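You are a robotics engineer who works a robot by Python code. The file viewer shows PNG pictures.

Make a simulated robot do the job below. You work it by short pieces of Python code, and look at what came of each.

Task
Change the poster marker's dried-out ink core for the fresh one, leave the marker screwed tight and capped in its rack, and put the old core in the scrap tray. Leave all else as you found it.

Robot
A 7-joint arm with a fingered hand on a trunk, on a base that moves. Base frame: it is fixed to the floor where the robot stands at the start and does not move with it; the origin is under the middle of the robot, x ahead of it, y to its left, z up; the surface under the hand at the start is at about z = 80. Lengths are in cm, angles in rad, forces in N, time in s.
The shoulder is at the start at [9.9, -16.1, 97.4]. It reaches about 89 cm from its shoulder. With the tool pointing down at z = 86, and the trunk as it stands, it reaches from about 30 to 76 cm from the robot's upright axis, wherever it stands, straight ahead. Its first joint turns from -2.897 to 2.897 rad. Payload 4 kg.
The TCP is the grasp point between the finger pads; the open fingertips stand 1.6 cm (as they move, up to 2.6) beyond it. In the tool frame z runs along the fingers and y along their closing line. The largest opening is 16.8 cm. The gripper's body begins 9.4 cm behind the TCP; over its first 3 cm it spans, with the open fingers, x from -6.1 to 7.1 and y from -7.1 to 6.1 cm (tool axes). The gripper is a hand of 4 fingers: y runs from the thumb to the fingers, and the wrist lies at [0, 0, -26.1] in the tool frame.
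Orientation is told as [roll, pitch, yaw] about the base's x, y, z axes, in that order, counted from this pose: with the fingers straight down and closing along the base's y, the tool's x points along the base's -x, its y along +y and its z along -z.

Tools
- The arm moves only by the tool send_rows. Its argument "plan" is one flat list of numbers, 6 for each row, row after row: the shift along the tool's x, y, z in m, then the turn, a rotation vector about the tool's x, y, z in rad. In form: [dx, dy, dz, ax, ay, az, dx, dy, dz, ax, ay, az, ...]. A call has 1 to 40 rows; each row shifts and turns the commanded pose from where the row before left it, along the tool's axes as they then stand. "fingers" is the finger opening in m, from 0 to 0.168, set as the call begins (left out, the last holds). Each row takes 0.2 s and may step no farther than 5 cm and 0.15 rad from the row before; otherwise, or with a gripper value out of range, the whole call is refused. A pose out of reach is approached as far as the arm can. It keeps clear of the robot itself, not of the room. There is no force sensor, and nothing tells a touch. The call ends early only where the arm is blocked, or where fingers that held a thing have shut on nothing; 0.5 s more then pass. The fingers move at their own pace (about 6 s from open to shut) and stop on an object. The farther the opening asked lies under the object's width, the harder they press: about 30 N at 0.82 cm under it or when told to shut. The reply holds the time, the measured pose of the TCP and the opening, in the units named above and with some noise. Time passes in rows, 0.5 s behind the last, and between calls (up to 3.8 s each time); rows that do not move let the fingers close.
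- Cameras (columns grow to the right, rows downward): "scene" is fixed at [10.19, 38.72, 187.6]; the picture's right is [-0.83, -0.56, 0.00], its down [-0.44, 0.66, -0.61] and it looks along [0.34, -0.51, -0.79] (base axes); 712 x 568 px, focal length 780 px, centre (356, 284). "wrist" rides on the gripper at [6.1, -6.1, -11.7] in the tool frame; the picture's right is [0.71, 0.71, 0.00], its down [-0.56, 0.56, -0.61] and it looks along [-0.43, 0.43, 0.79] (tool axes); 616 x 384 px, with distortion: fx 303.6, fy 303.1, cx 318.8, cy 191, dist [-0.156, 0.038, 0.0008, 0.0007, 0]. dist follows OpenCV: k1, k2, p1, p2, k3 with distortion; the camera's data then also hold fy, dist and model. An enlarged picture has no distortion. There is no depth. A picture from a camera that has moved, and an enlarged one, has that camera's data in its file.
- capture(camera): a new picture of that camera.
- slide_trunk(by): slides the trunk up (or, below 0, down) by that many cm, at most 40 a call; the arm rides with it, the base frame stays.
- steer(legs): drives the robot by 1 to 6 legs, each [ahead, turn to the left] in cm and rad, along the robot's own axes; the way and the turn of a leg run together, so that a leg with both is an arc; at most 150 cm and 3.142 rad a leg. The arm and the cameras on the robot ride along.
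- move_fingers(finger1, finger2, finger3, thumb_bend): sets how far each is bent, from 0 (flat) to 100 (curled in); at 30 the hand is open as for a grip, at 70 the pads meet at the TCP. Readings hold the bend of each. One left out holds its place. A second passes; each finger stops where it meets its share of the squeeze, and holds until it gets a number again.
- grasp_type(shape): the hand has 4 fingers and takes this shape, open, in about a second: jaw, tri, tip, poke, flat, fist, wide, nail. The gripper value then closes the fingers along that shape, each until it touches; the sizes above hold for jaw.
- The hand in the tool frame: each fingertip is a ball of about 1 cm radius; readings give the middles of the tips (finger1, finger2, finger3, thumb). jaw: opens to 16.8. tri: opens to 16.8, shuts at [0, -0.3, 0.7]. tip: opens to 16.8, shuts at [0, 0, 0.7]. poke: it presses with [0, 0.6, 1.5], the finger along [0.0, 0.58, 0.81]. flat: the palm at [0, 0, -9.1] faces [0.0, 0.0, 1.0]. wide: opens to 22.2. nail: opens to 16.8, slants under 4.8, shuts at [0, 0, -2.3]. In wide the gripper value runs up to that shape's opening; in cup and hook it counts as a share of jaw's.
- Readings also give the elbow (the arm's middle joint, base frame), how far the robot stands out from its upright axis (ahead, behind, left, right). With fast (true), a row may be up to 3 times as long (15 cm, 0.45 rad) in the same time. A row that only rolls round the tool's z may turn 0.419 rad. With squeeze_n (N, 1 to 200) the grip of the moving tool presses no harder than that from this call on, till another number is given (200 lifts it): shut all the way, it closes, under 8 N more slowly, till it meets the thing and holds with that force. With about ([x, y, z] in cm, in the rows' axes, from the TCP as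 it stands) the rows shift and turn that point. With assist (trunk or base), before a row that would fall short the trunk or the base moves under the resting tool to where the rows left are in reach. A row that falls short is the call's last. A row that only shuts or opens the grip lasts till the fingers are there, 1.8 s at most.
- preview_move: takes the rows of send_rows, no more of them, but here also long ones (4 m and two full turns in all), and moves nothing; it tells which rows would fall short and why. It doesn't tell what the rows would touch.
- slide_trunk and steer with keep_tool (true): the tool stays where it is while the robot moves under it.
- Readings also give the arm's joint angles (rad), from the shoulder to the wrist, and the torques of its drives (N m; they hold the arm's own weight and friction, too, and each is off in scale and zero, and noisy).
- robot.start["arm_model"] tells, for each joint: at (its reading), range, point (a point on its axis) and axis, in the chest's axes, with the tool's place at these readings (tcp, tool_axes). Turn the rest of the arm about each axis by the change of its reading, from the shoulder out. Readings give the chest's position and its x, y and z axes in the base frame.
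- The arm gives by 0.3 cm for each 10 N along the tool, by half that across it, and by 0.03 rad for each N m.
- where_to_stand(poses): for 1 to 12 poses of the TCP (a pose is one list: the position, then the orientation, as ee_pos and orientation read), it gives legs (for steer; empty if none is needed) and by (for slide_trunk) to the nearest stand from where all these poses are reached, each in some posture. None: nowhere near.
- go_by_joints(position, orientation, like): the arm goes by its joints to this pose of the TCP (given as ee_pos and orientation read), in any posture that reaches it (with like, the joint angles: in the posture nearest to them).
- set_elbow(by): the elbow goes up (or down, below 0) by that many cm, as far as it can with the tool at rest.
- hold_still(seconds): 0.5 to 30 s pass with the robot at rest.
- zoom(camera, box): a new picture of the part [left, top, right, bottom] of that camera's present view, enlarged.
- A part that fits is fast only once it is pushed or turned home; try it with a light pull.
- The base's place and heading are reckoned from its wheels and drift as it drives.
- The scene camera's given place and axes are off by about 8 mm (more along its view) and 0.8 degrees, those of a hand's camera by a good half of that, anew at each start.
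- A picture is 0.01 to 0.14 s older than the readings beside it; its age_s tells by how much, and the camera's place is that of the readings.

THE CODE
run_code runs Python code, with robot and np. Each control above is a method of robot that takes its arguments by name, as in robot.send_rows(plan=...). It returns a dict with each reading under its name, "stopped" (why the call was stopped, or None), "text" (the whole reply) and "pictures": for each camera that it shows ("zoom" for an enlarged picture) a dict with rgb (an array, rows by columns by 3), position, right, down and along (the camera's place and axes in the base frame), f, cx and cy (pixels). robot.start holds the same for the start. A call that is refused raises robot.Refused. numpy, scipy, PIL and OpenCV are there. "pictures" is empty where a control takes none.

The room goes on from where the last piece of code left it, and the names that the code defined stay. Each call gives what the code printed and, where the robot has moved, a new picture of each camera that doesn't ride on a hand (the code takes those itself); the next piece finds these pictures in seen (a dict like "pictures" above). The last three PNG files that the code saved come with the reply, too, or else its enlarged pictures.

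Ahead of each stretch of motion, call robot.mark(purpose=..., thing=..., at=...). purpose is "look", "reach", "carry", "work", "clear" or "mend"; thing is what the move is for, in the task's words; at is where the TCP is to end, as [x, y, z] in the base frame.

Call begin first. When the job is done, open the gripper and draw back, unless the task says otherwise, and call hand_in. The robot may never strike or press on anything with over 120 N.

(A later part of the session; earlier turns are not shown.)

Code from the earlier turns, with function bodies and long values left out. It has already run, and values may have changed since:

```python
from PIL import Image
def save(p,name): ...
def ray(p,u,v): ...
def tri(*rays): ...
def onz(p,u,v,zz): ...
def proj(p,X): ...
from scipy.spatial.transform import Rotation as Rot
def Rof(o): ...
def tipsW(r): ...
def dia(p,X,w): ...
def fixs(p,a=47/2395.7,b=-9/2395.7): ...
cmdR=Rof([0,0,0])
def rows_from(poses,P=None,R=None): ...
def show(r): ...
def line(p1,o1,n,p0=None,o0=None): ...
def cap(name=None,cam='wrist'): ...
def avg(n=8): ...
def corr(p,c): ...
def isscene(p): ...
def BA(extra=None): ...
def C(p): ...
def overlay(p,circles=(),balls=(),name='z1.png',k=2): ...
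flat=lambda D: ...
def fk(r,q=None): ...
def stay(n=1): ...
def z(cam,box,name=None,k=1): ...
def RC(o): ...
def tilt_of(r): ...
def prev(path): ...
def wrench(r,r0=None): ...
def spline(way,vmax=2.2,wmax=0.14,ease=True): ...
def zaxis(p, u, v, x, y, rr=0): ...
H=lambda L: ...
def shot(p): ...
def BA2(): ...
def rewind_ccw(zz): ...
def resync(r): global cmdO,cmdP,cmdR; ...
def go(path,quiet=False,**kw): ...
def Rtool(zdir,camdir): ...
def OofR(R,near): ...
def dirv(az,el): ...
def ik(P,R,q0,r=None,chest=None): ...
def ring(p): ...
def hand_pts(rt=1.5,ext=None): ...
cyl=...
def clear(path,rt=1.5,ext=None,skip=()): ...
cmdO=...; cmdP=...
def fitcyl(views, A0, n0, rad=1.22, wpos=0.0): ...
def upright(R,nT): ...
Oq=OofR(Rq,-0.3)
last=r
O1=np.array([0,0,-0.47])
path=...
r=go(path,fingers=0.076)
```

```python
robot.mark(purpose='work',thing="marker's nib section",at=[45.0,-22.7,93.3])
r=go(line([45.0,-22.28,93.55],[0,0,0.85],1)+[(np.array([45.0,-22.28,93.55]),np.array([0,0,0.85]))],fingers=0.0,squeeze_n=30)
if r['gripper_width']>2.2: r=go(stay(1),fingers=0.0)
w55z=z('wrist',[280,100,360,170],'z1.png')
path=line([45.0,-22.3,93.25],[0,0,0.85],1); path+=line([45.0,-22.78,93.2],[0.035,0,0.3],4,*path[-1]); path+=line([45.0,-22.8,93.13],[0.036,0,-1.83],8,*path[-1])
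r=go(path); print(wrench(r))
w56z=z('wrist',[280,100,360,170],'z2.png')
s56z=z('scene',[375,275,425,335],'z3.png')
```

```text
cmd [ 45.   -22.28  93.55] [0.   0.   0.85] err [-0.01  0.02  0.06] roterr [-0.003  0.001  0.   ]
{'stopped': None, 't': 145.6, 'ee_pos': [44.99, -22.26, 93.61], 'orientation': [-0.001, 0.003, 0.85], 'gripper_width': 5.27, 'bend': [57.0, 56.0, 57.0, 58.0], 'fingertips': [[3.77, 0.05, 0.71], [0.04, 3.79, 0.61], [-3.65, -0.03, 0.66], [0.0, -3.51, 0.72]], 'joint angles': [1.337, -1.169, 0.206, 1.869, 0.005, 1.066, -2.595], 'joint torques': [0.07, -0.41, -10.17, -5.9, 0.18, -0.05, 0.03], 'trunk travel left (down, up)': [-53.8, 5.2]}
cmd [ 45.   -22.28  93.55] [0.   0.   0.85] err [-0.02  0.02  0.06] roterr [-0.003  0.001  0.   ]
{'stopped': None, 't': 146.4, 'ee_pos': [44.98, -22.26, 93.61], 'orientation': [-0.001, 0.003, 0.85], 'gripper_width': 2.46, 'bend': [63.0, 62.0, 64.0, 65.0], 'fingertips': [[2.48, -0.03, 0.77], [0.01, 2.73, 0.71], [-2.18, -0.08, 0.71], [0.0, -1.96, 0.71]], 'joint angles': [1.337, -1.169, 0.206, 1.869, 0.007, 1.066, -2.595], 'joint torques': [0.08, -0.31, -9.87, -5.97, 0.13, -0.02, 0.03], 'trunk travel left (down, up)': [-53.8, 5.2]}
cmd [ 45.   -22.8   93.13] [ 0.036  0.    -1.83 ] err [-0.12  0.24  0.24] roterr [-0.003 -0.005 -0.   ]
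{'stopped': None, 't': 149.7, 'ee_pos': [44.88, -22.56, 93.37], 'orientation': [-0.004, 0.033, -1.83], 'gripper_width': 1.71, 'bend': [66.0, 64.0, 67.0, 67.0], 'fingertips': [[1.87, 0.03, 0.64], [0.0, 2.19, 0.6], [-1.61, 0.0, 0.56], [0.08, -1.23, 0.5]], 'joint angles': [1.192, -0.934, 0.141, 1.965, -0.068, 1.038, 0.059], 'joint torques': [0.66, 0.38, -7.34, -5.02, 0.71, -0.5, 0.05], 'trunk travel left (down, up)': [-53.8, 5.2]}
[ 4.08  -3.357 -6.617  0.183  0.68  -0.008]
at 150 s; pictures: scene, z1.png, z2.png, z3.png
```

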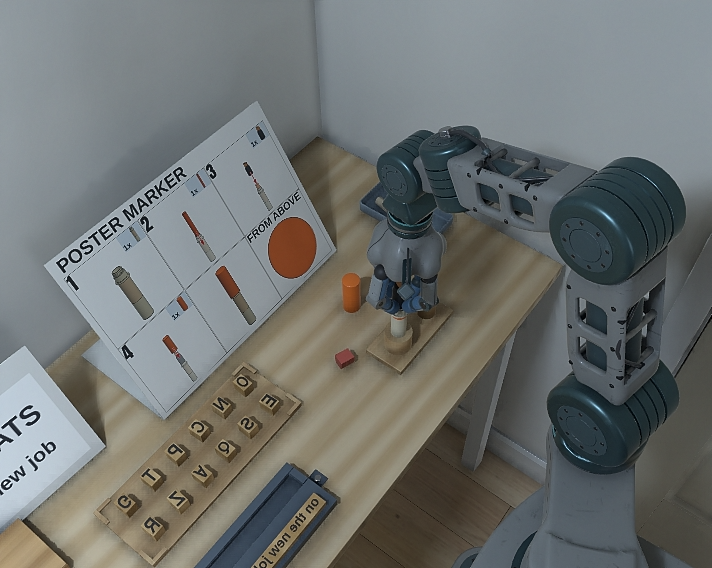

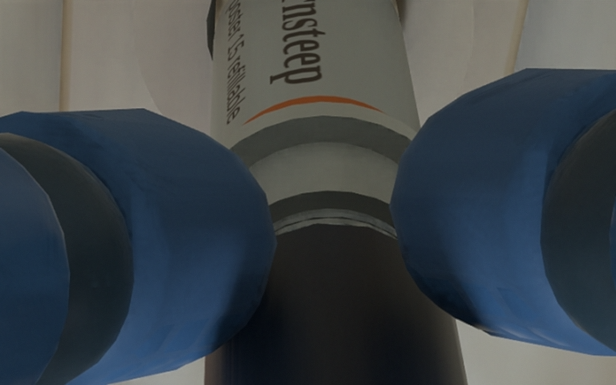

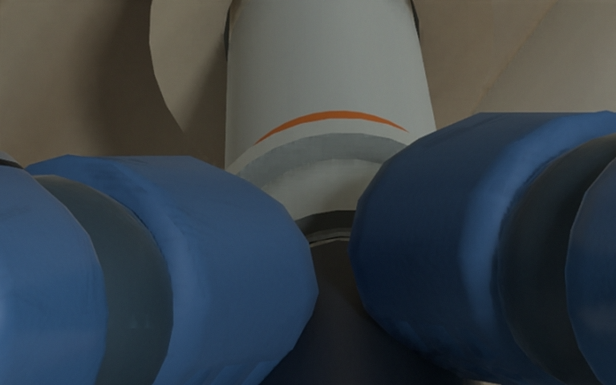

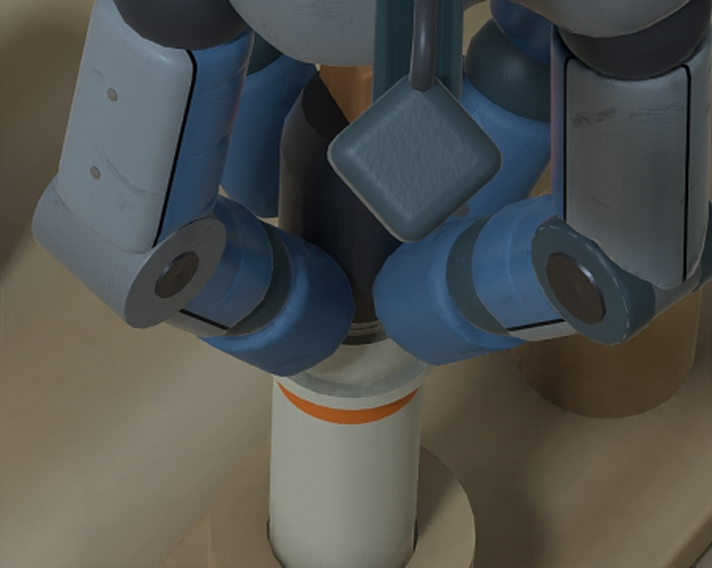

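```python
path=line([44.8,-22.4,93.4],[0.0,0,-1.83],2); path+=line([44.98,-22.3,93.5],[0.0,0,-1.83],2,*path[-1]); path+=line([44.98,-22.3,93.5],[0.0,0,0.85],7,*path[-1])
r=go(path,fingers=0.04); rfree=r
w57z=z('wrist',[280,100,360,170],'z2.png')
s57z=z('scene',[375,275,425,335],'z3.png')
```

```text
cmd [ 44.98 -22.3   93.5 ] [0.   0.   0.85] err [-0.09  0.04  0.01] roterr [-0.001 -0.001  0.007]
{'stopped': None, 't': 152.4, 'ee_pos': [44.89, -22.26, 93.51], 'orientation': [-0.001, 0.0, 0.857], 'gripper_width': 3.99, 'bend': [61.0, 61.0, 60.0, 61.0], 'fingertips': [[2.87, 0.05, 0.6], [0.02, 2.95, 0.6], [-2.98, 0.0, 0.76], [-0.02, -3.04, 0.68]], 'joint angles': [1.335, -1.162, 0.201, 1.878, 0.0, 1.061, -2.599], 'joint torques': [0.26, -0.49, -9.92, -5.72, 0.22, -0.14, 0.07], 'trunk travel left (down, up)': [-53.8, 5.2]}
at 152 s; pictures: scene, z2.png, z3.png
```

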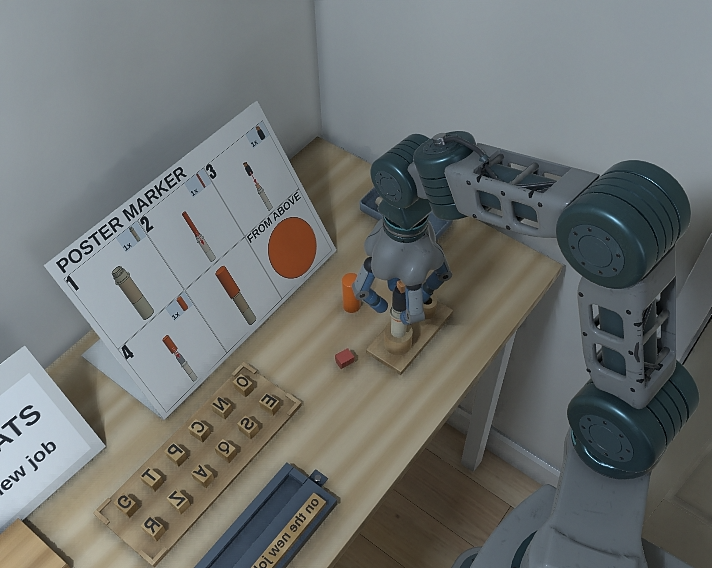

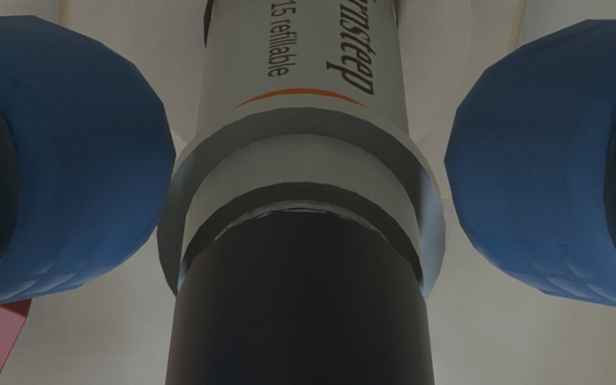

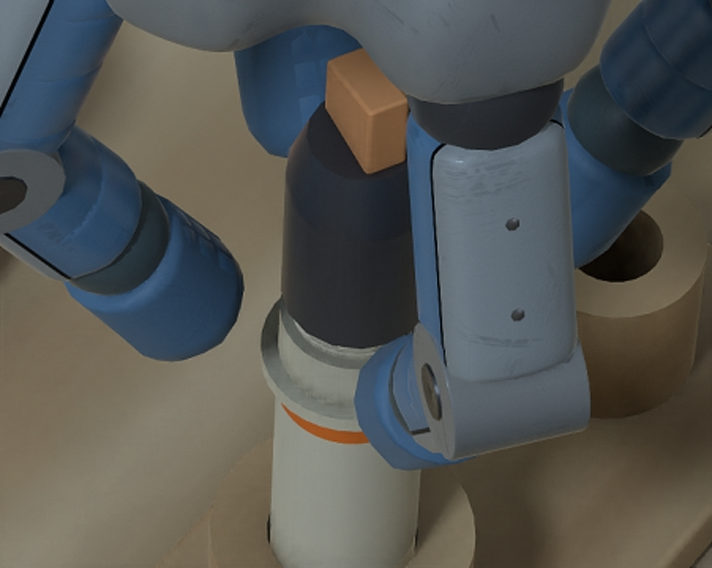

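```python
def grip(sq=30,wmax=2.15):
    r=go(stay(1),fingers=0.0,squeeze_n=sq,quiet=True)
    for i in range(2):
        t=np.array(r['fingertips'])
        if (t[0,0]-t[2,0]+t[1,1]-t[3,1])/4<wmax-0.2: break
        r=go(stay(1),quiet=True)
    t=np.array(r['fingertips']); off=np.array([(t[0,0]+t[2,0])/2,(t[1,1]+t[3,1])/2,0]); print('grip',r['gripper_width'],off,r['ee_pos']); return off
def stroke(z0,y0,y1,off,lean=(-22.88,0.04),step=0.27):
    n=int(np.ceil(abs(y1-y0)/step)); off=off if np.linalg.norm(off)>0.15 else off*0
    if off.any(): n=int(np.ceil(abs(y1-y0)/0.14))
    path=line([45.0,-22.35,z0],[0.004,0,y0],1); path+=line([45.0,lean[0],z0],[lean[1],0,y0],1,*path[-1])
    path+=line([45.0,lean[0],z0+(y1-y0)/2/np.pi*0.2],[lean[1],0,y1],n,*path[-1])
    path=[(p-RC(o)@off,o) for p,o in path]
    if len(path)>40: go(path[:-20],quiet=True); path=path[-20:]
    r=go(path); print(wrench(r)); return r
def rewind(zz,y1=0.85):
    y0=cmdO[2]; path=line([44.99,-22.3,zz],[0,0,y0],3); path+=line([44.99,-22.3,zz],[0,0,y1],int(np.ceil(abs(y1-y0)/0.415)),*path[-1])
    return go(path,fingers=0.038,quiet=True)
off=grip()
r=stroke(93.3,0.85,-4.95,off)
s58z=z('scene',[375,275,425,335],'z1.png')
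rfree=rewind(93.35)
w59z=z('wrist',[280,100,360,170],'z2.png')
s59z=z('scene',[375,275,425,335],'z3.png')
```

```text
grip 1.69 [-0.005  0.31   0.   ] [44.93, -22.28, 93.46]
cmd [ 45.3   -22.958  93.112] [ 0.04  0.   -4.95] err [-0.15   0.218  0.168] roterr [0.004 0.004 0.007]
{'stopped': None, 't': 163.8, 'ee_pos': [45.15, -22.74, 93.28], 'orientation': [0.014, -0.042, 1.34], 'gripper_width': 1.73, 'bend': [67.0, 65.0, 66.0, 67.0], 'fingertips': [[1.66, 0.01, 0.59], [0.0, 2.08, 0.59], [-1.73, -0.02, 0.56], [-0.05, -1.53, 0.63]], 'joint angles': [0.812, -0.387, 0.021, 2.114, -0.075, 1.025, 3.011], 'joint torques': [1.2, 0.79, -8.11, -6.43, 0.86, -0.15, 0.05], 'trunk travel left (down, up)': [-53.8, 5.2]}
[ 1.648 -4.115  1.358  0.185  0.706  0.045]
at 168 s; pictures: scene, z1.png, z2.png, z3.png
```

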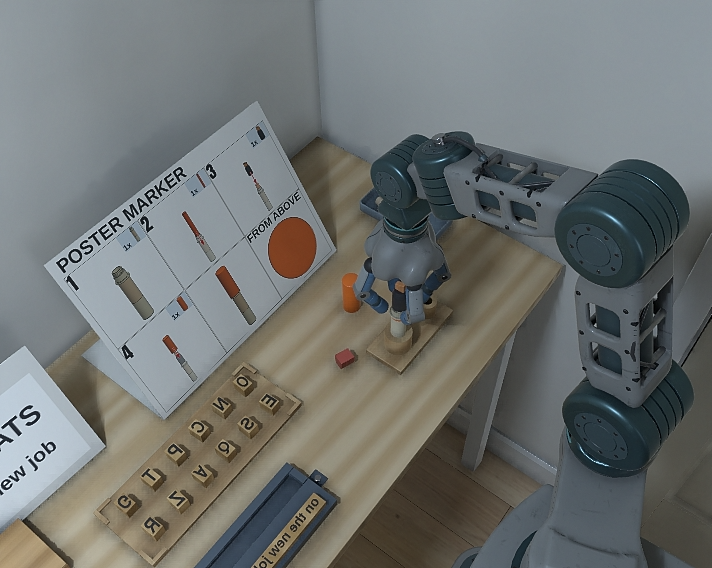

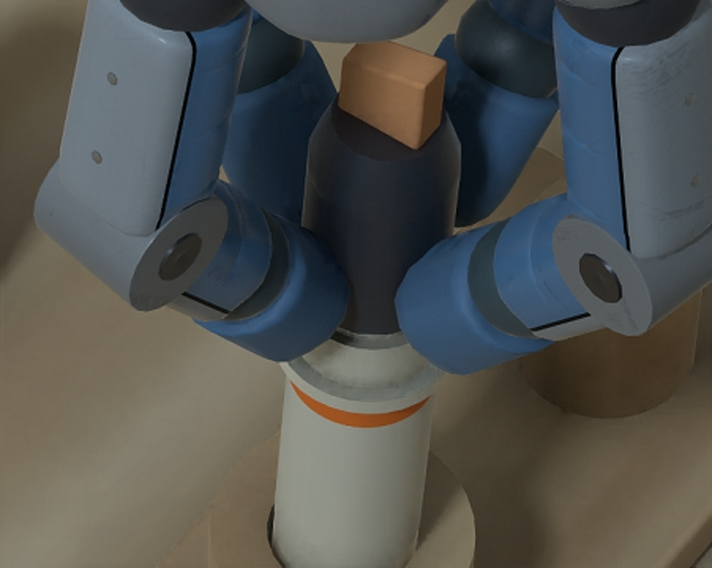

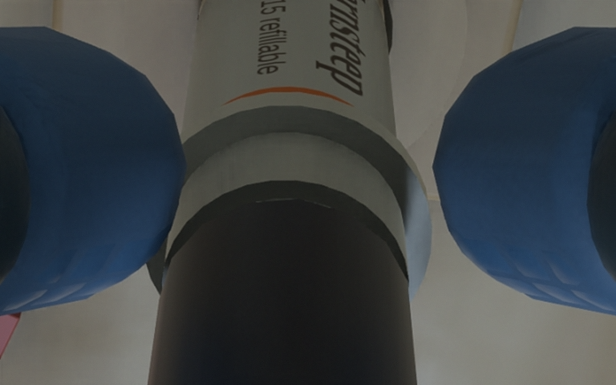

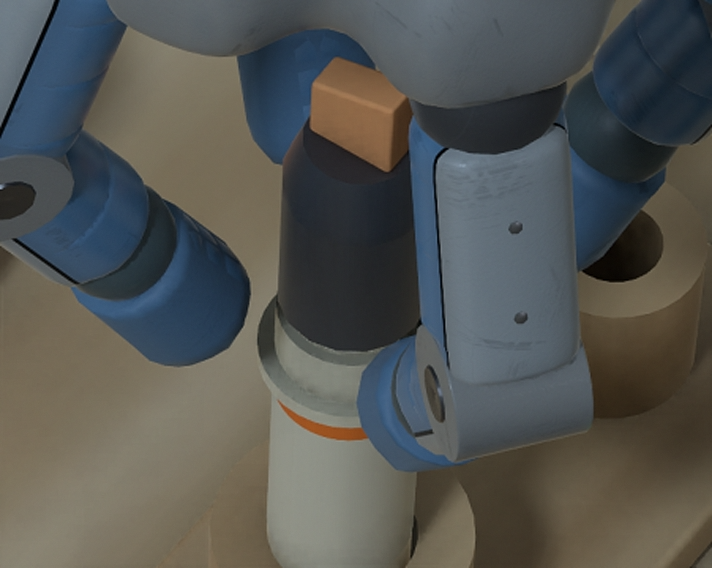

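```python
off=grip()
r=stroke(93.15,0.85,-4.8,off)
s60z=z('scene',[375,275,425,335],'z1.png')
rfree=rewind(93.25)
w61z=z('wrist',[280,100,360,170],'z2.png')
w61y=z('wrist',[260,80,380,260])
s61z=z('scene',[375,275,425,335],'z3.png')
```

```text
grip 1.87 [-0.04  -0.065  0.   ] [44.98, -22.19, 93.42]
cmd [ 45.   -22.88  92.97] [ 0.04  0.   -4.8 ] err [-0.07  0.1   0.14] roterr [ 0.004  0.    -0.004]
{'stopped': None, 't': 174.5, 'ee_pos': [44.93, -22.78, 93.11], 'orientation': [0.004, -0.044, 1.479], 'gripper_width': 1.91, 'bend': [67.0, 67.0, 66.0, 65.0], 'fingertips': [[1.75, 0.0, 0.67], [0.01, 1.69, 0.59], [-1.83, -0.03, 0.66], [0.02, -1.82, 0.56]], 'joint angles': [0.754, -0.298, 0.002, 2.14, -0.073, 1.019, 2.838], 'joint torques': [0.9, 0.95, -7.46, -5.74, 0.61, -0.21, 0.08], 'trunk travel left (down, up)': [-53.8, 5.2]}
[ 1.389 -2.778 -1.282  0.175  0.456 -0.041]
at 179 s; pictures: scene, z1.png, z2.png, z3.png
```

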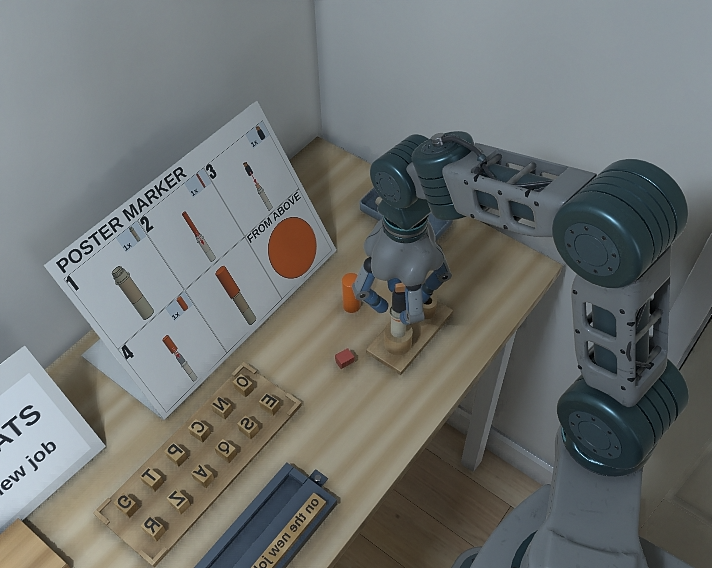

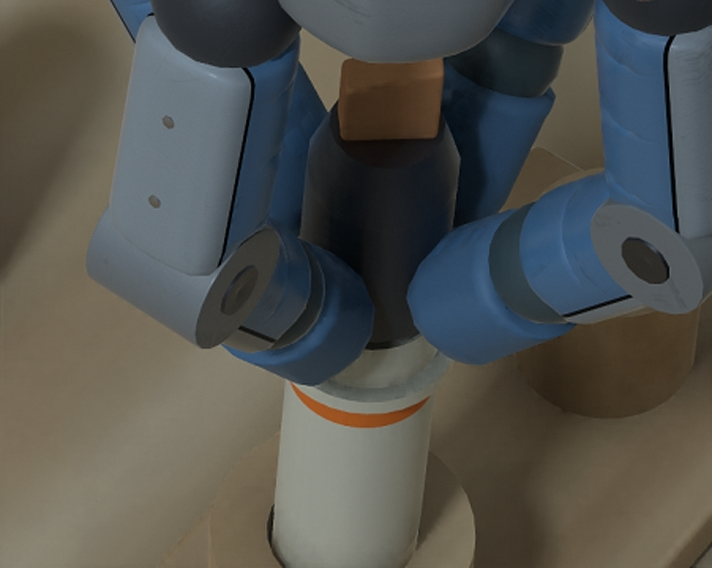

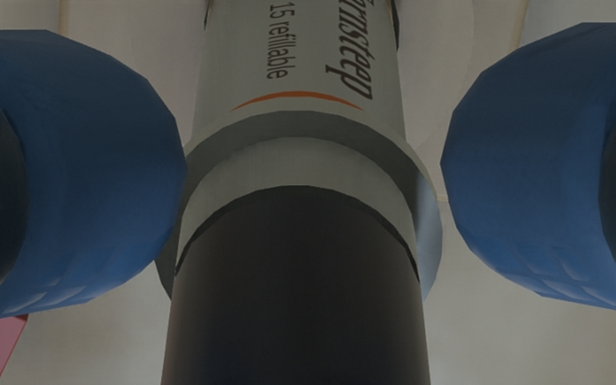

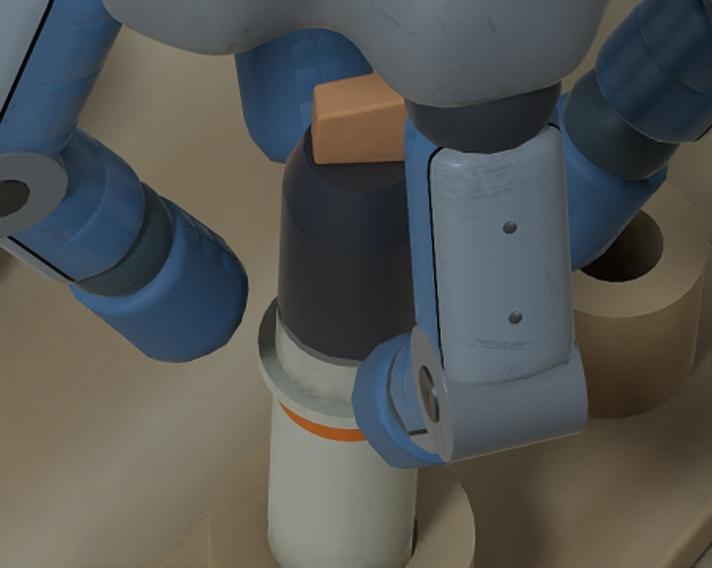

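```python
off=grip(40)
r=stroke(93.05,0.85,-2.3,off)
off=off if np.linalg.norm(off)>0.15 else off*0
def turn_to(yaw,n,yy=-23.3,tl=0.06,zz=92.93):
    o=np.array([tl,0,yaw]); p=np.array([45.0,yy,zz])-RC(o)@off
    r=go(line(p,o,n),quiet=True)
    print(yaw,'t7',r['joint torques'][6],'yawerr',round(Rot.from_matrix(Rof(r['orientation'])@cmdR.T).as_rotvec()[2],3),wrench(r),r['ee_pos']); return r
r=turn_to(-2.85,4)
wa=z('wrist',[260,80,380,260]); sa=z('scene',[375,275,425,340],'z1.png')
if r['joint torques'][6]<0.22:
    r=turn_to(-3.3,5)
wb=z('wrist',[260,80,380,260],'z3.png'); sb=z('scene',[375,275,425,340],'z2.png')
```

```text
grip 2.09 [ 0.055 -0.045  0.   ] [45.0, -22.3, 93.44]
cmd [ 45.   -22.88  92.95] [ 0.04  0.   -2.3 ] err [-0.04  0.21  0.29] roterr [ 0.001 -0.005  0.005]
{'stopped': None, 't': 183.4, 'ee_pos': [44.96, -22.67, 93.24], 'orientation': [-0.024, 0.034, -2.295], 'gripper_width': 2.1, 'bend': [66.0, 67.0, 67.0, 65.0], 'fingertips': [[1.82, -0.02, 0.59], [-0.1, 1.73, 0.51], [-1.71, 0.03, 0.64], [0.01, -1.92, 0.52]], 'joint angles': [1.005, -0.672, 0.066, 2.061, -0.077, 1.021, 0.456], 'joint torques': [1.52, 0.52, -7.18, -4.52, 0.92, 0.27, 0.09], 'trunk travel left (down, up)': [-53.8, 5.2]}
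[-3.616 -0.911 -3.846 -0.892 -0.361 -0.108]
-2.85 t7 0.06 yawerr 0.008 [-1.829 -8.397 -3.636 -0.315 -0.09  -0.068] [44.97, -22.93, 93.2]
-3.3 t7 0.09 yawerr 0.009 [  1.601 -11.319  -4.095  -0.213   0.534  -0.059] [44.99, -22.94, 93.18]
at 186 s; pictures: scene, z1.png, z3.png, z2.png
```

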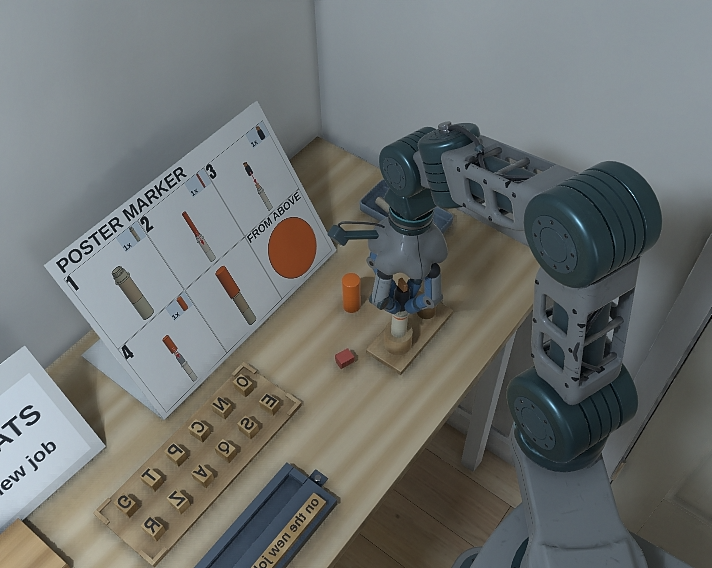

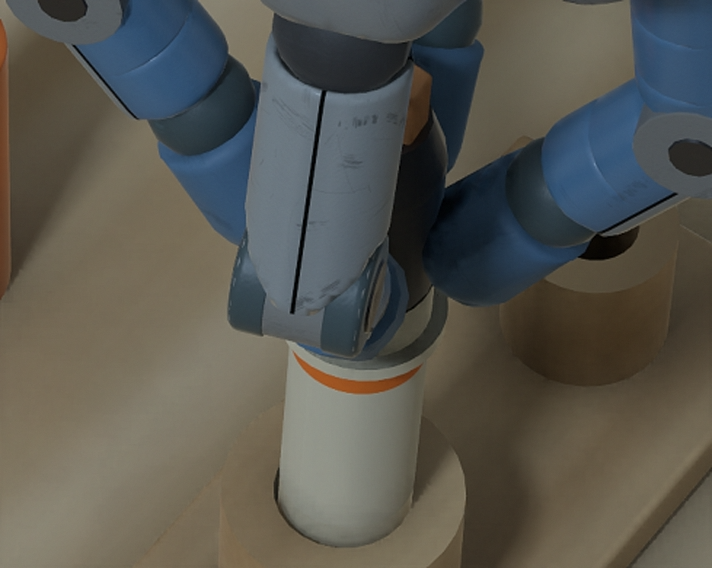

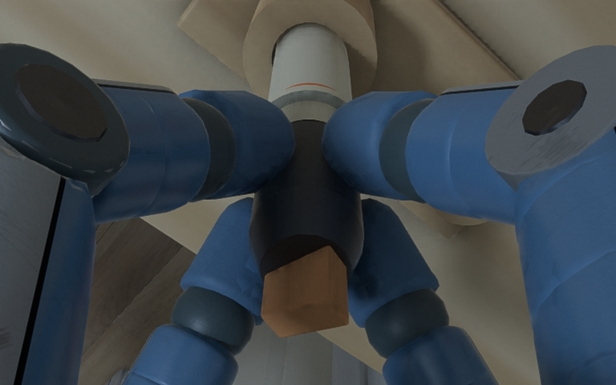

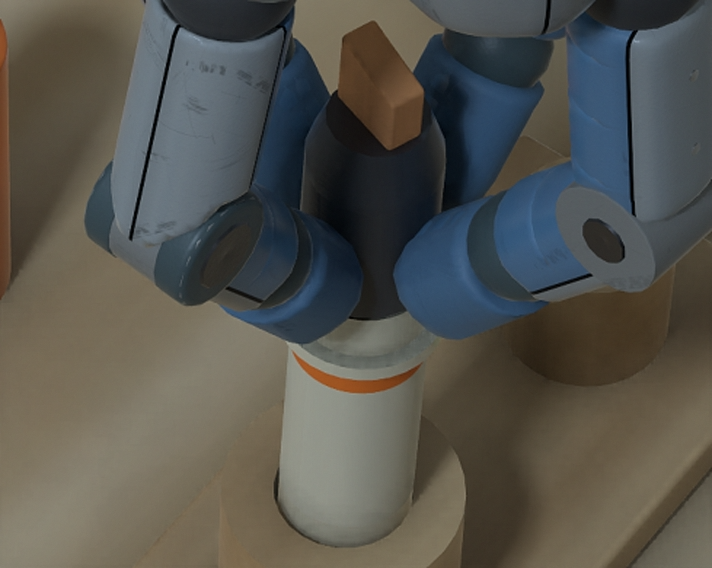

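```python
pics=[]
for yaw,n in [(-4.0,5),(-4.4,4),(-4.8,4)]:
    r=turn_to(yaw,n)
    pics.append((z('wrist',[270,80,370,260]),z('scene',[375,275,425,340])))
    if r['stopped'] or r['joint torques'][6]>0.24: break
def strip(ps,name,crop=None):
    L=[np.asarray(p['rgb']).astype(np.uint8) for p in ps]
    if crop: L=[a[:,crop[0]:crop[1]] for a in L]
    Image.fromarray(np.concatenate(L,1)).save(name)
strip([p[0] for p in pics],'z1.png',(180,440)); strip([p[1] for p in pics],'z2.png',(180,540))
w62z=z('wrist',[280,85,360,155],'z3.png')
```

```text
-4.0 t7 0.06 yawerr 0.009 [ -0.535 -10.25   -5.51   -0.618  -0.003  -0.06 ] [44.97, -22.92, 93.17]
-4.4 t7 0.15 yawerr 0.013 [ -0.603 -12.096  -4.425  -0.397   0.503  -0.12 ] [44.96, -22.92, 93.16]
-4.8 t7 0.22 yawerr 0.015 [-2.707 -9.43  -4.155 -0.535  0.045 -0.221] [44.95, -22.88, 93.15]
at 190 s; pictures: scene, z1.png, z2.png, z3.png
```

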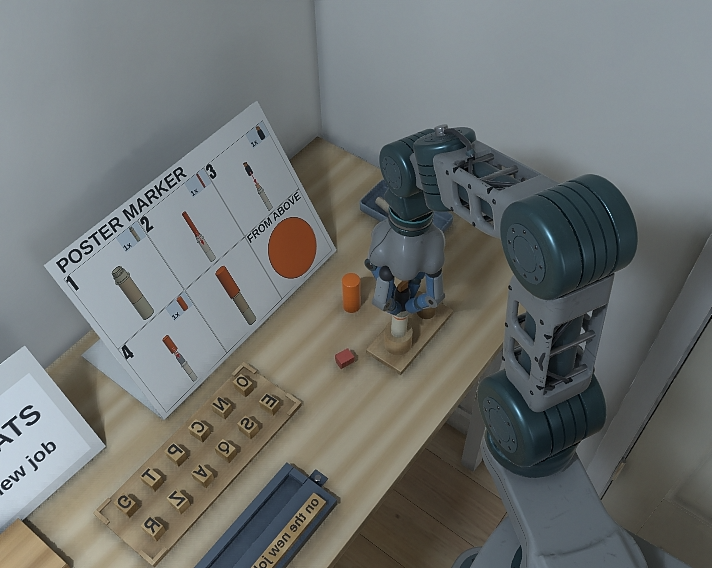

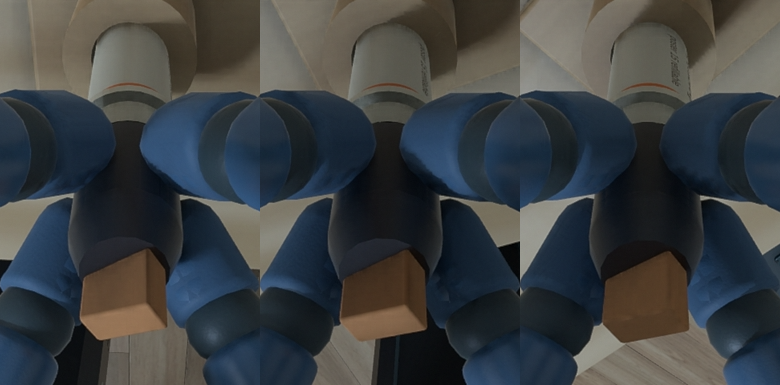

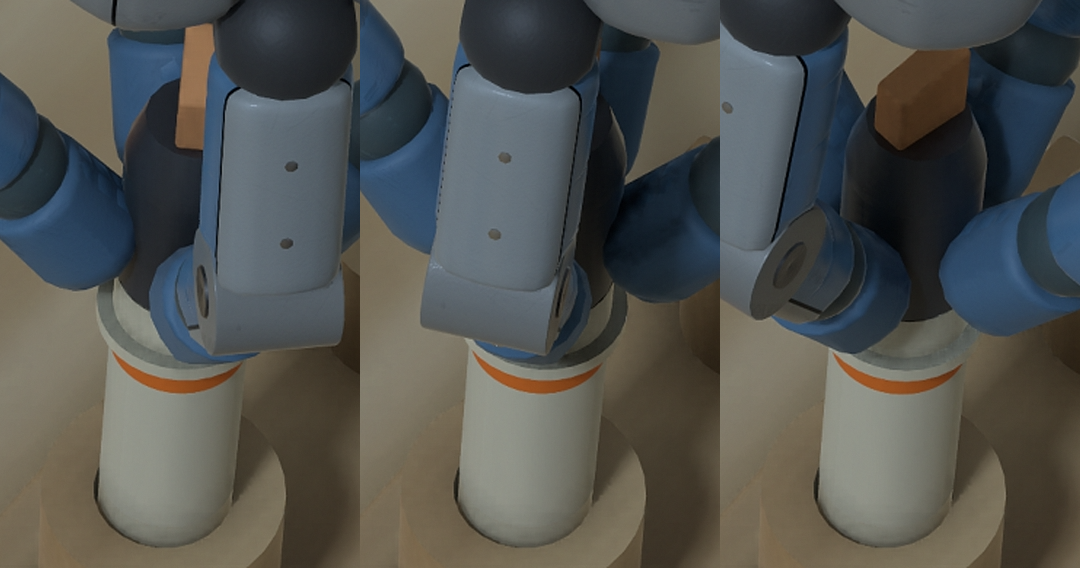

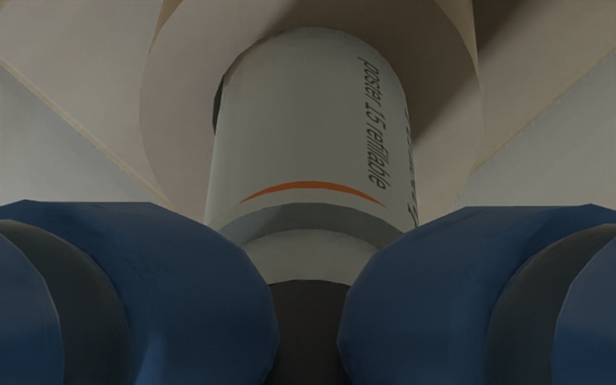

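```python
r=go(line([44.99,-22.45,93.1],[0.01,0,-4.8],2),quiet=True)
rfree=rewind(93.2)
w63z=z('wrist',[280,85,360,155],'z1.png'); w63y=z('wrist',[270,80,370,260]); s63z=z('scene',[375,275,425,340],'z2.png')
off=grip(40); off=off if np.linalg.norm(off)>0.15 else off*0
r=go(line([45,-22.4,92.97],[0.005,0,0.85],1)+line(np.array([45,-23.35,92.95])-RC([0.062,0,0.85])@off,[0.062,0,0.85],2,[45,-22.4,92.97],[0.005,0,0.85]),quiet=True)
pics=[(z('wrist',[270,80,370,260]),z('wrist',[280,85,360,155]))]
r=turn_to(0.55,4,-23.35,0.062,92.95)
pics.append((z('wrist',[270,80,370,260]),z('wrist',[280,85,360,155])))
strip([p[0] for p in pics]+[p[1] for p in pics],'z3.png',(180,440))
```

```text
grip 1.76 [-0.09   0.105  0.   ] [44.97, -22.28, 93.19]
0.55 t7 0.27 yawerr 0.016 [  1.39  -10.682  -2.326   0.709   0.545  -0.246] [45.0, -22.96, 93.1]
at 199 s; pictures: scene, z1.png, z2.png, z3.png
```

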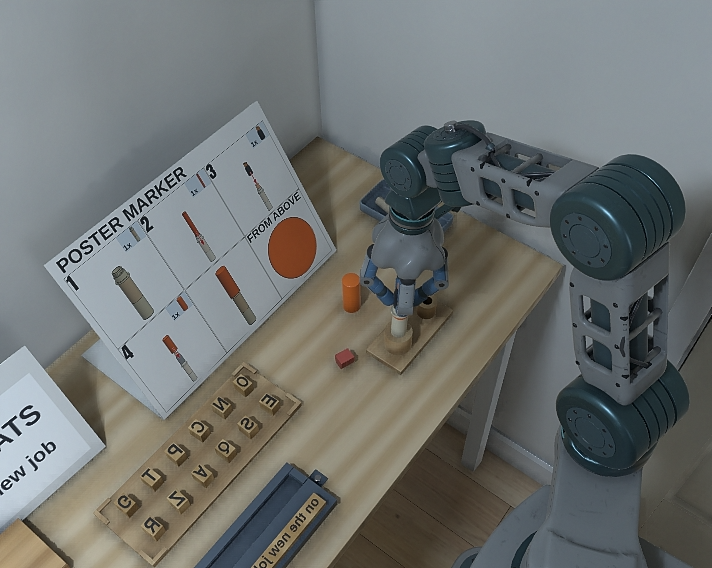

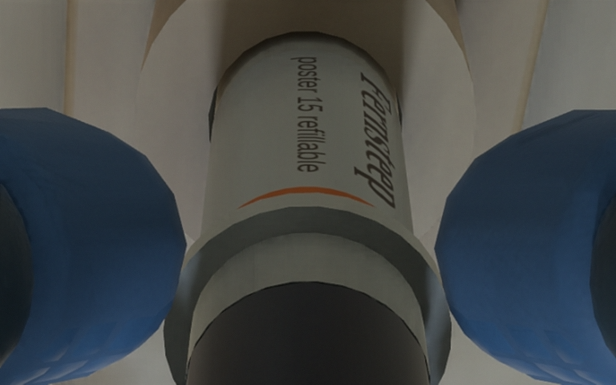

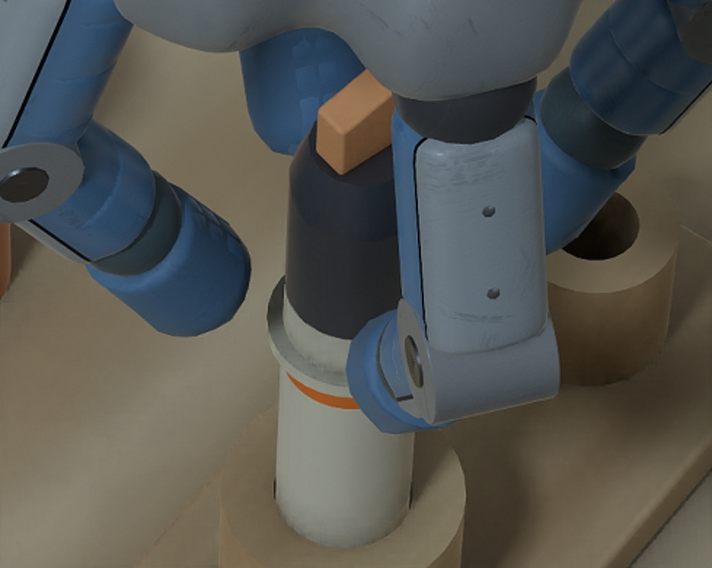

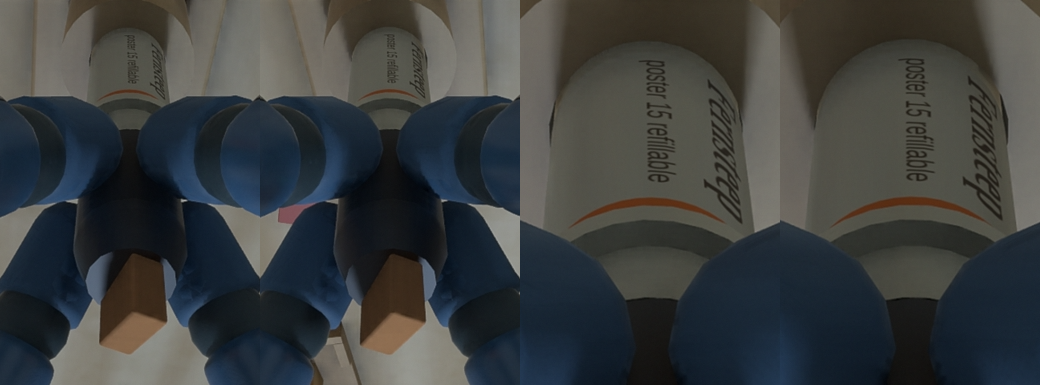

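```python
o=np.array([0.075,0,0.55]); p=np.array([45,-23.62,92.97])
path=line(p,o,2); path+=line(p,[0.075,0,0.3],3,*path[-1])
r=go(path); print(wrench(r))
pics.append((z('wrist',[270,80,370,260]),z('wrist',[280,85,360,155])))
strip([p[0] for p in pics],'z2.png',(180,440)); strip([p[1] for p in pics],'z3.png',(180,440))
```

```text
cmd [ 45.   -23.62  92.97] [0.075 0.    0.3  ] err [0.01 0.62 0.13] roterr [0.003 0.    0.016]
{'stopped': None, 't': 200.6, 'ee_pos': [45.01, -23.0, 93.1], 'orientation': [0.075, -0.023, 0.315], 'gripper_width': 1.79, 'bend': [67.0, 65.0, 66.0, 66.0], 'fingertips': [[1.57, 0.0, 0.48], [0.05, 1.88, 0.77], [-1.87, 0.07, 0.51], [-0.02, -1.53, 0.57]], 'joint angles': [1.237, -0.93, 0.19, 1.911, -0.155, 1.059, -2.061], 'joint torques': [4.76, 4.19, -9.56, -6.78, 2.67, -0.29, 0.19], 'trunk travel left (down, up)': [-53.8, 5.2]}
[  3.127 -13.548  -0.207   0.522   1.132  -0.113]
at 201 s; pictures: scene, z2.png, z3.png
```

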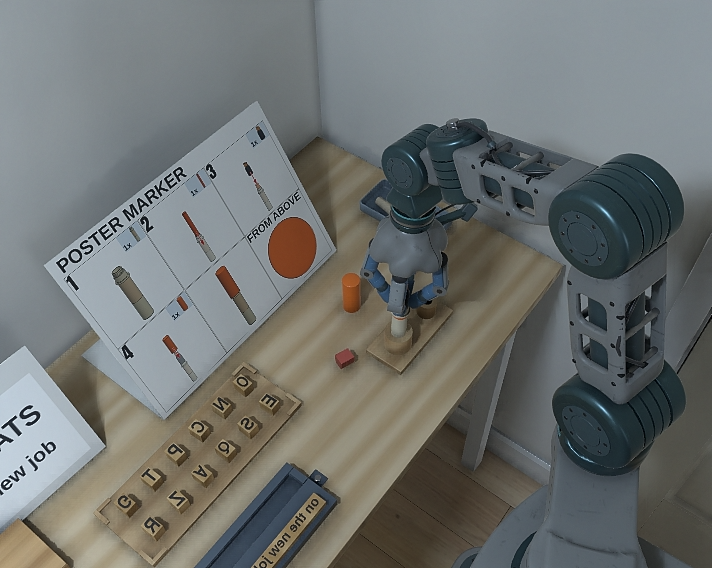

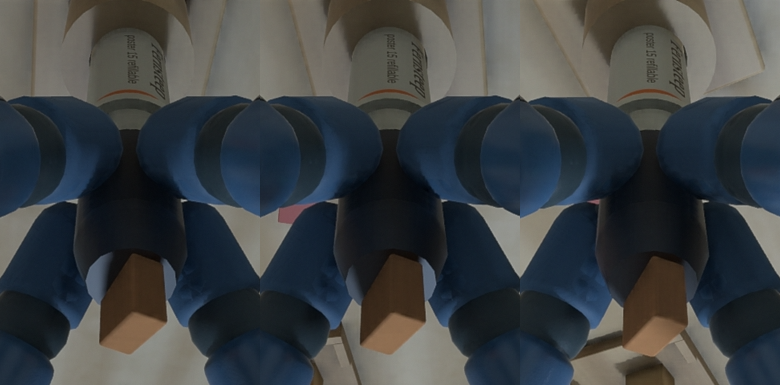

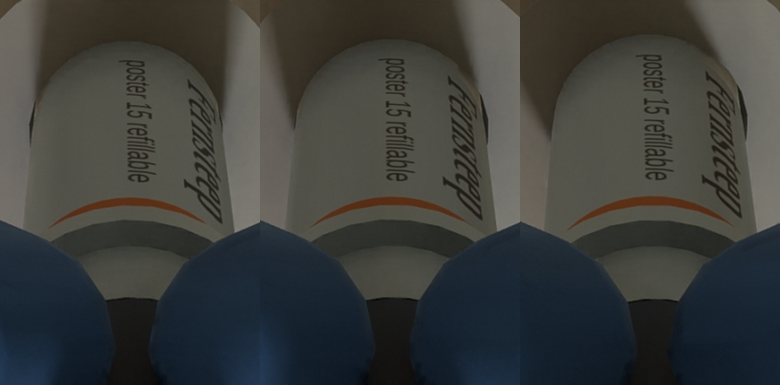

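```python
robot.mark(purpose='clear',thing="marker's nib section",at=[45,-22.3,99.5])
r=go(line([44.99,-22.38,93.05],[0.005,0,0.3],3),quiet=True)
r=go(stay(1),fingers=0.052,quiet=True)
cyl['marker']=(45,-22.3,1.25,96.5)
robot.mark(purpose='reach',thing="marker's cap",at=[56.1,-25.05,84.9])
path=spline([([45.05,-22.35,98.3],[0,0,0.25]),([47.5,-22.9,100.5],[0,0,0.15]),([53.5,-24.4,99.5],[0,0,-0.1]),([56.0,-25.03,93],[0,0,-0.26]),([56.05,-25.05,89.6],[0,0,-0.26])],vmax=2.0)
print(len(path),clear(path,3.5))
r=go(path); rfree=r
w64z=z('wrist',[230,70,410,250],'z1.png',2)
s64z=z('scene',[325,255,445,365],'z2.png',2)
```

```text
15 {'marker': 1.0, 'cap': 1.6, 'sock1': 5.9, 'sock2': 8.5, 'eraser': 9.1, 'stamps': 15.6, 'stick': 22.4, 'plate': 7.8, 'wall': 20.4, 'table': 7.9, 'sheet': 5.4}
cmd [ 56.05 -25.05  89.6 ] [ 0.    0.   -0.26] err [-0.09  0.07  0.2 ] roterr [ 0.001  0.004 -0.001]
{'stopped': None, 't': 206.3, 'ee_pos': [55.96, -24.98, 89.8], 'orientation': [0.0, 0.004, -0.261], 'gripper_width': 5.32, 'bend': [58.0, 58.0, 58.0, 57.0], 'fingertips': [[3.61, -0.03, 0.71], [-0.02, 3.58, 0.75], [-3.58, -0.06, 0.61], [-0.03, -3.61, 0.62]], 'joint angles': [1.018, -0.761, 0.51, 1.566, 0.0, 1.068, -1.567], 'joint torques': [0.47, -0.78, -13.48, -5.76, 0.11, -0.08, 0.07], 'trunk travel left (down, up)': [-53.8, 5.2]}
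at 206 s; pictures: scene, z1.png, z2.png
```

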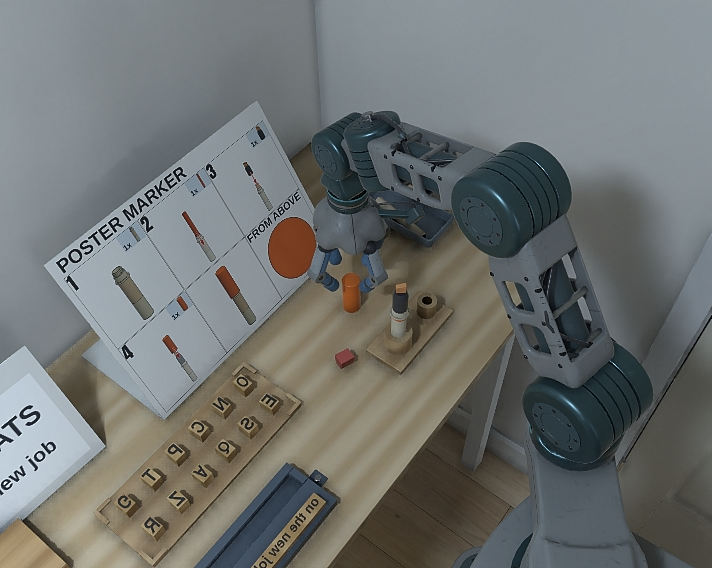

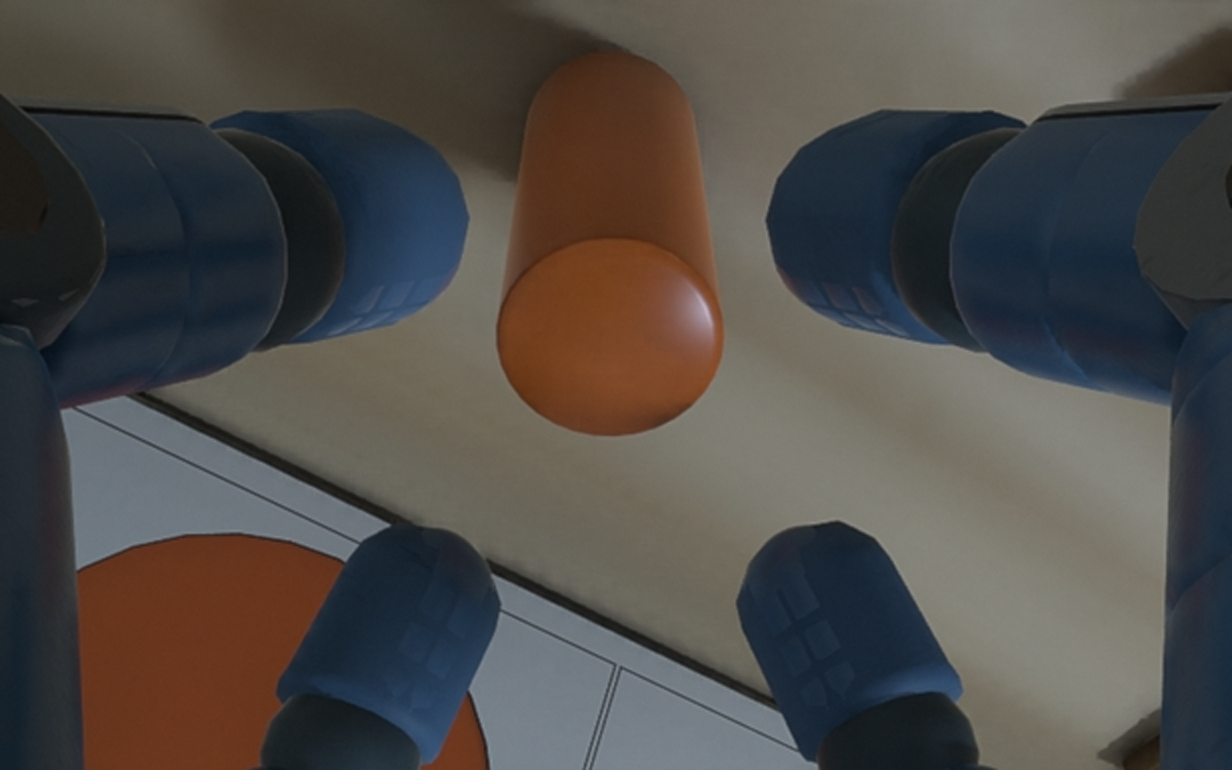

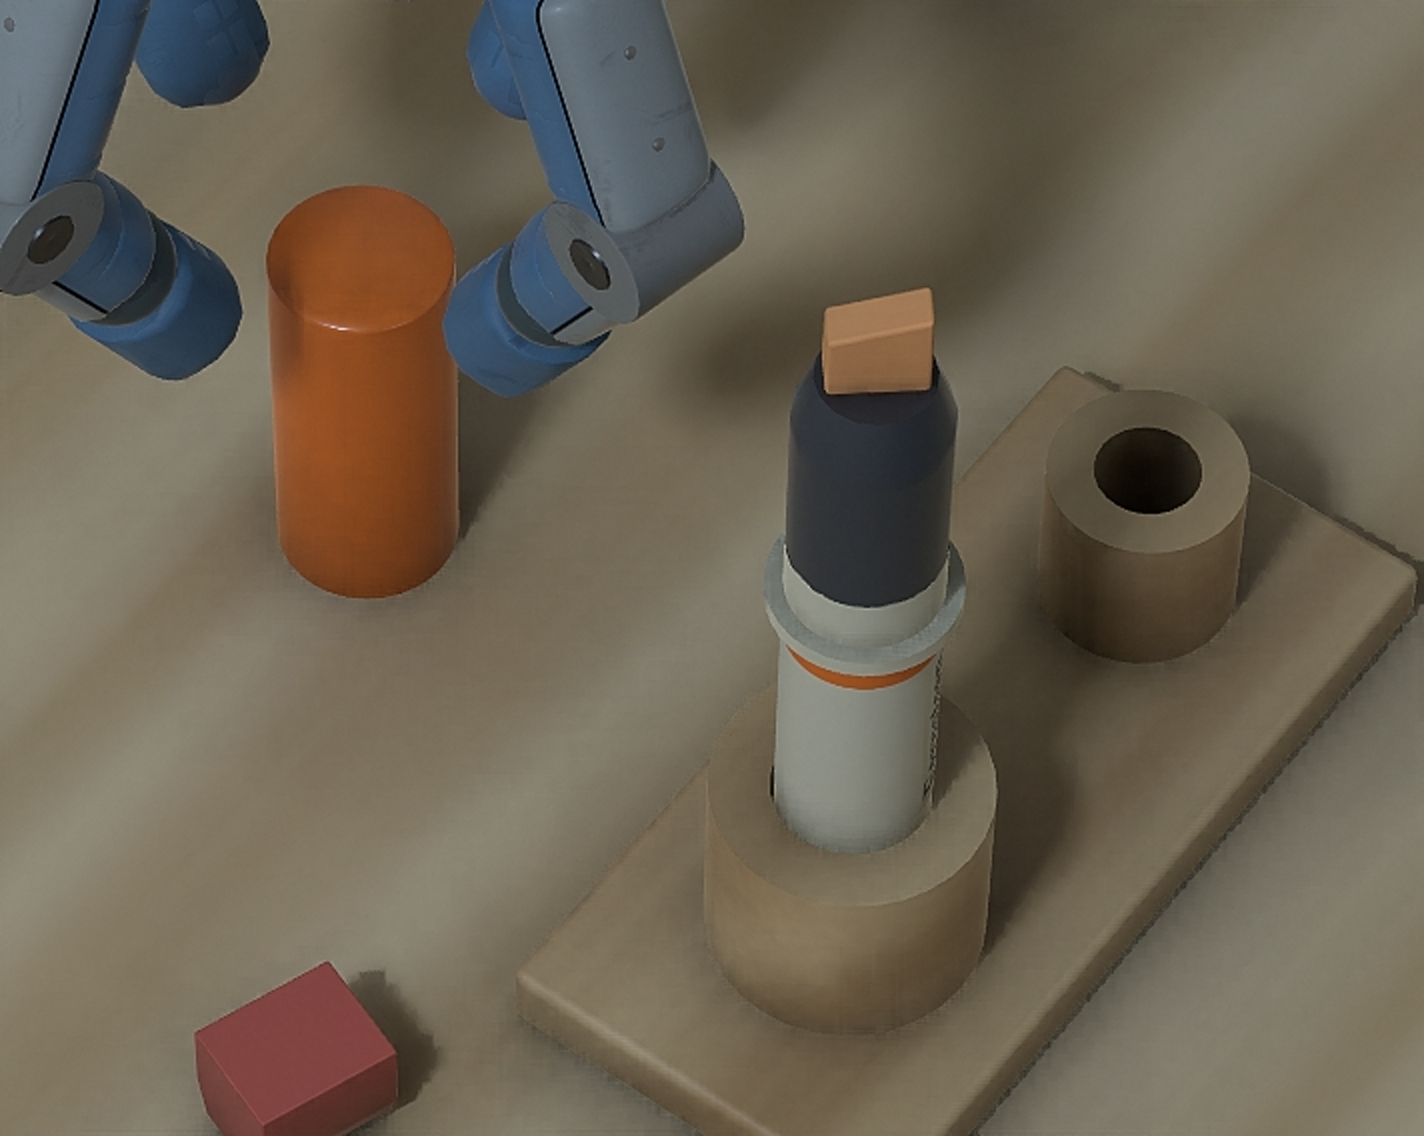

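```python
ctop,e=tri(ray(C(w64z),610/2,337/2),ray(C(s64z),361/2,258/2)); print(ctop,e)
r=go(spline([([56.03,-25.05,84.85],[0,0,-0.26])],vmax=1.4),fingers=0.042); rfree=r
off=grip(25,2.45)
w65z=z('wrist',[230,90,410,250],'z3.png')
if 2.2<last['gripper_width']<3.0:
    robot.mark(purpose='carry',thing="marker's cap",at=[45,-22.3,94.9])
    path=spline([([55.9,-25,92],[0,0,-0.26]),([53,-24.3,101],[0,0,-0.26]),([47.5,-22.9,103.8],[0,0,-0.26]),([45.1,-22.33,103.3],[0,0,-0.26]),([44.97,-22.3,101.9],[0,0,-0.26])],vmax=2.0)
    print(clear(path,2.1,[[0,0,t,1.6] for t in (0,2,3.6)]))
    r=go(path); rfree=r
w66z=z('wrist',[270,60,370,170],'z1.png',2)
s66z=z('scene',[375,255,430,335],'z2.png',2)
```

```text
[ 55.924 -25.139  86.981] [np.float64(0.004685942335317712), np.float64(0.004685942335302955)]
cmd [ 56.03 -25.05  84.85] [ 0.    0.   -0.26] err [ 0.   -0.04  0.16] roterr [ 0.001  0.004 -0.001]
{'stopped': None, 't': 207.8, 'ee_pos': [56.03, -25.09, 85.01], 'orientation': [0.0, 0.004, -0.261], 'gripper_width': 4.13, 'bend': [60.0, 60.0, 60.0, 60.0], 'fingertips': [[3.02, -0.05, 0.66], [0.0, 3.0, 0.75], [-3.01, 0.01, 0.61], [-0.05, -2.96, 0.72]], 'joint angles': [1.023, -0.766, 0.592, 1.614, 0.0, 0.939, -1.567], 'joint torques': [0.41, -0.42, -13.38, -5.32, 0.15, -0.09, 0.0], 'trunk travel left (down, up)': [-53.8, 5.2]}
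grip 2.35 [-0.055  0.195  0.   ] [56.03, -25.09, 85.02]
{'marker': 0.2, 'cap': -1.6, 'sock1': 4.8, 'sock2': 7.8, 'eraser': 7.7, 'stamps': 14.2, 'stick': 22.9, 'plate': 5.8, 'wall': 21.9, 'table': 0.8, 'sheet': 4.9}
cmd [ 44.97 -22.3  101.9 ] [ 0.    0.   -0.26] err [-0.06  0.11  0.16] roterr [ 0.001  0.004 -0.001]
{'stopped': None, 't': 213.0, 'ee_pos': [44.91, -22.19, 102.06], 'orientation': [0.0, 0.004, -0.261], 'gripper_width': 2.34, 'bend': [65.0, 64.0, 65.0, 65.0], 'fingertips': [[1.96, -0.01, 0.58], [0.03, 2.29, 0.63], [-2.07, 0.01, 0.64], [0.0, -1.9, 0.56]], 'joint angles': [1.122, -0.897, 0.012, 1.806, 0.0, 1.325, -1.534], 'joint torques': [0.43, -0.46, -7.96, -6.21, 0.02, -0.09, 0.07], 'trunk travel left (down, up)': [-53.8, 5.2]}
at 213 s; pictures: scene, z3.png, z1.png, z2.png
```

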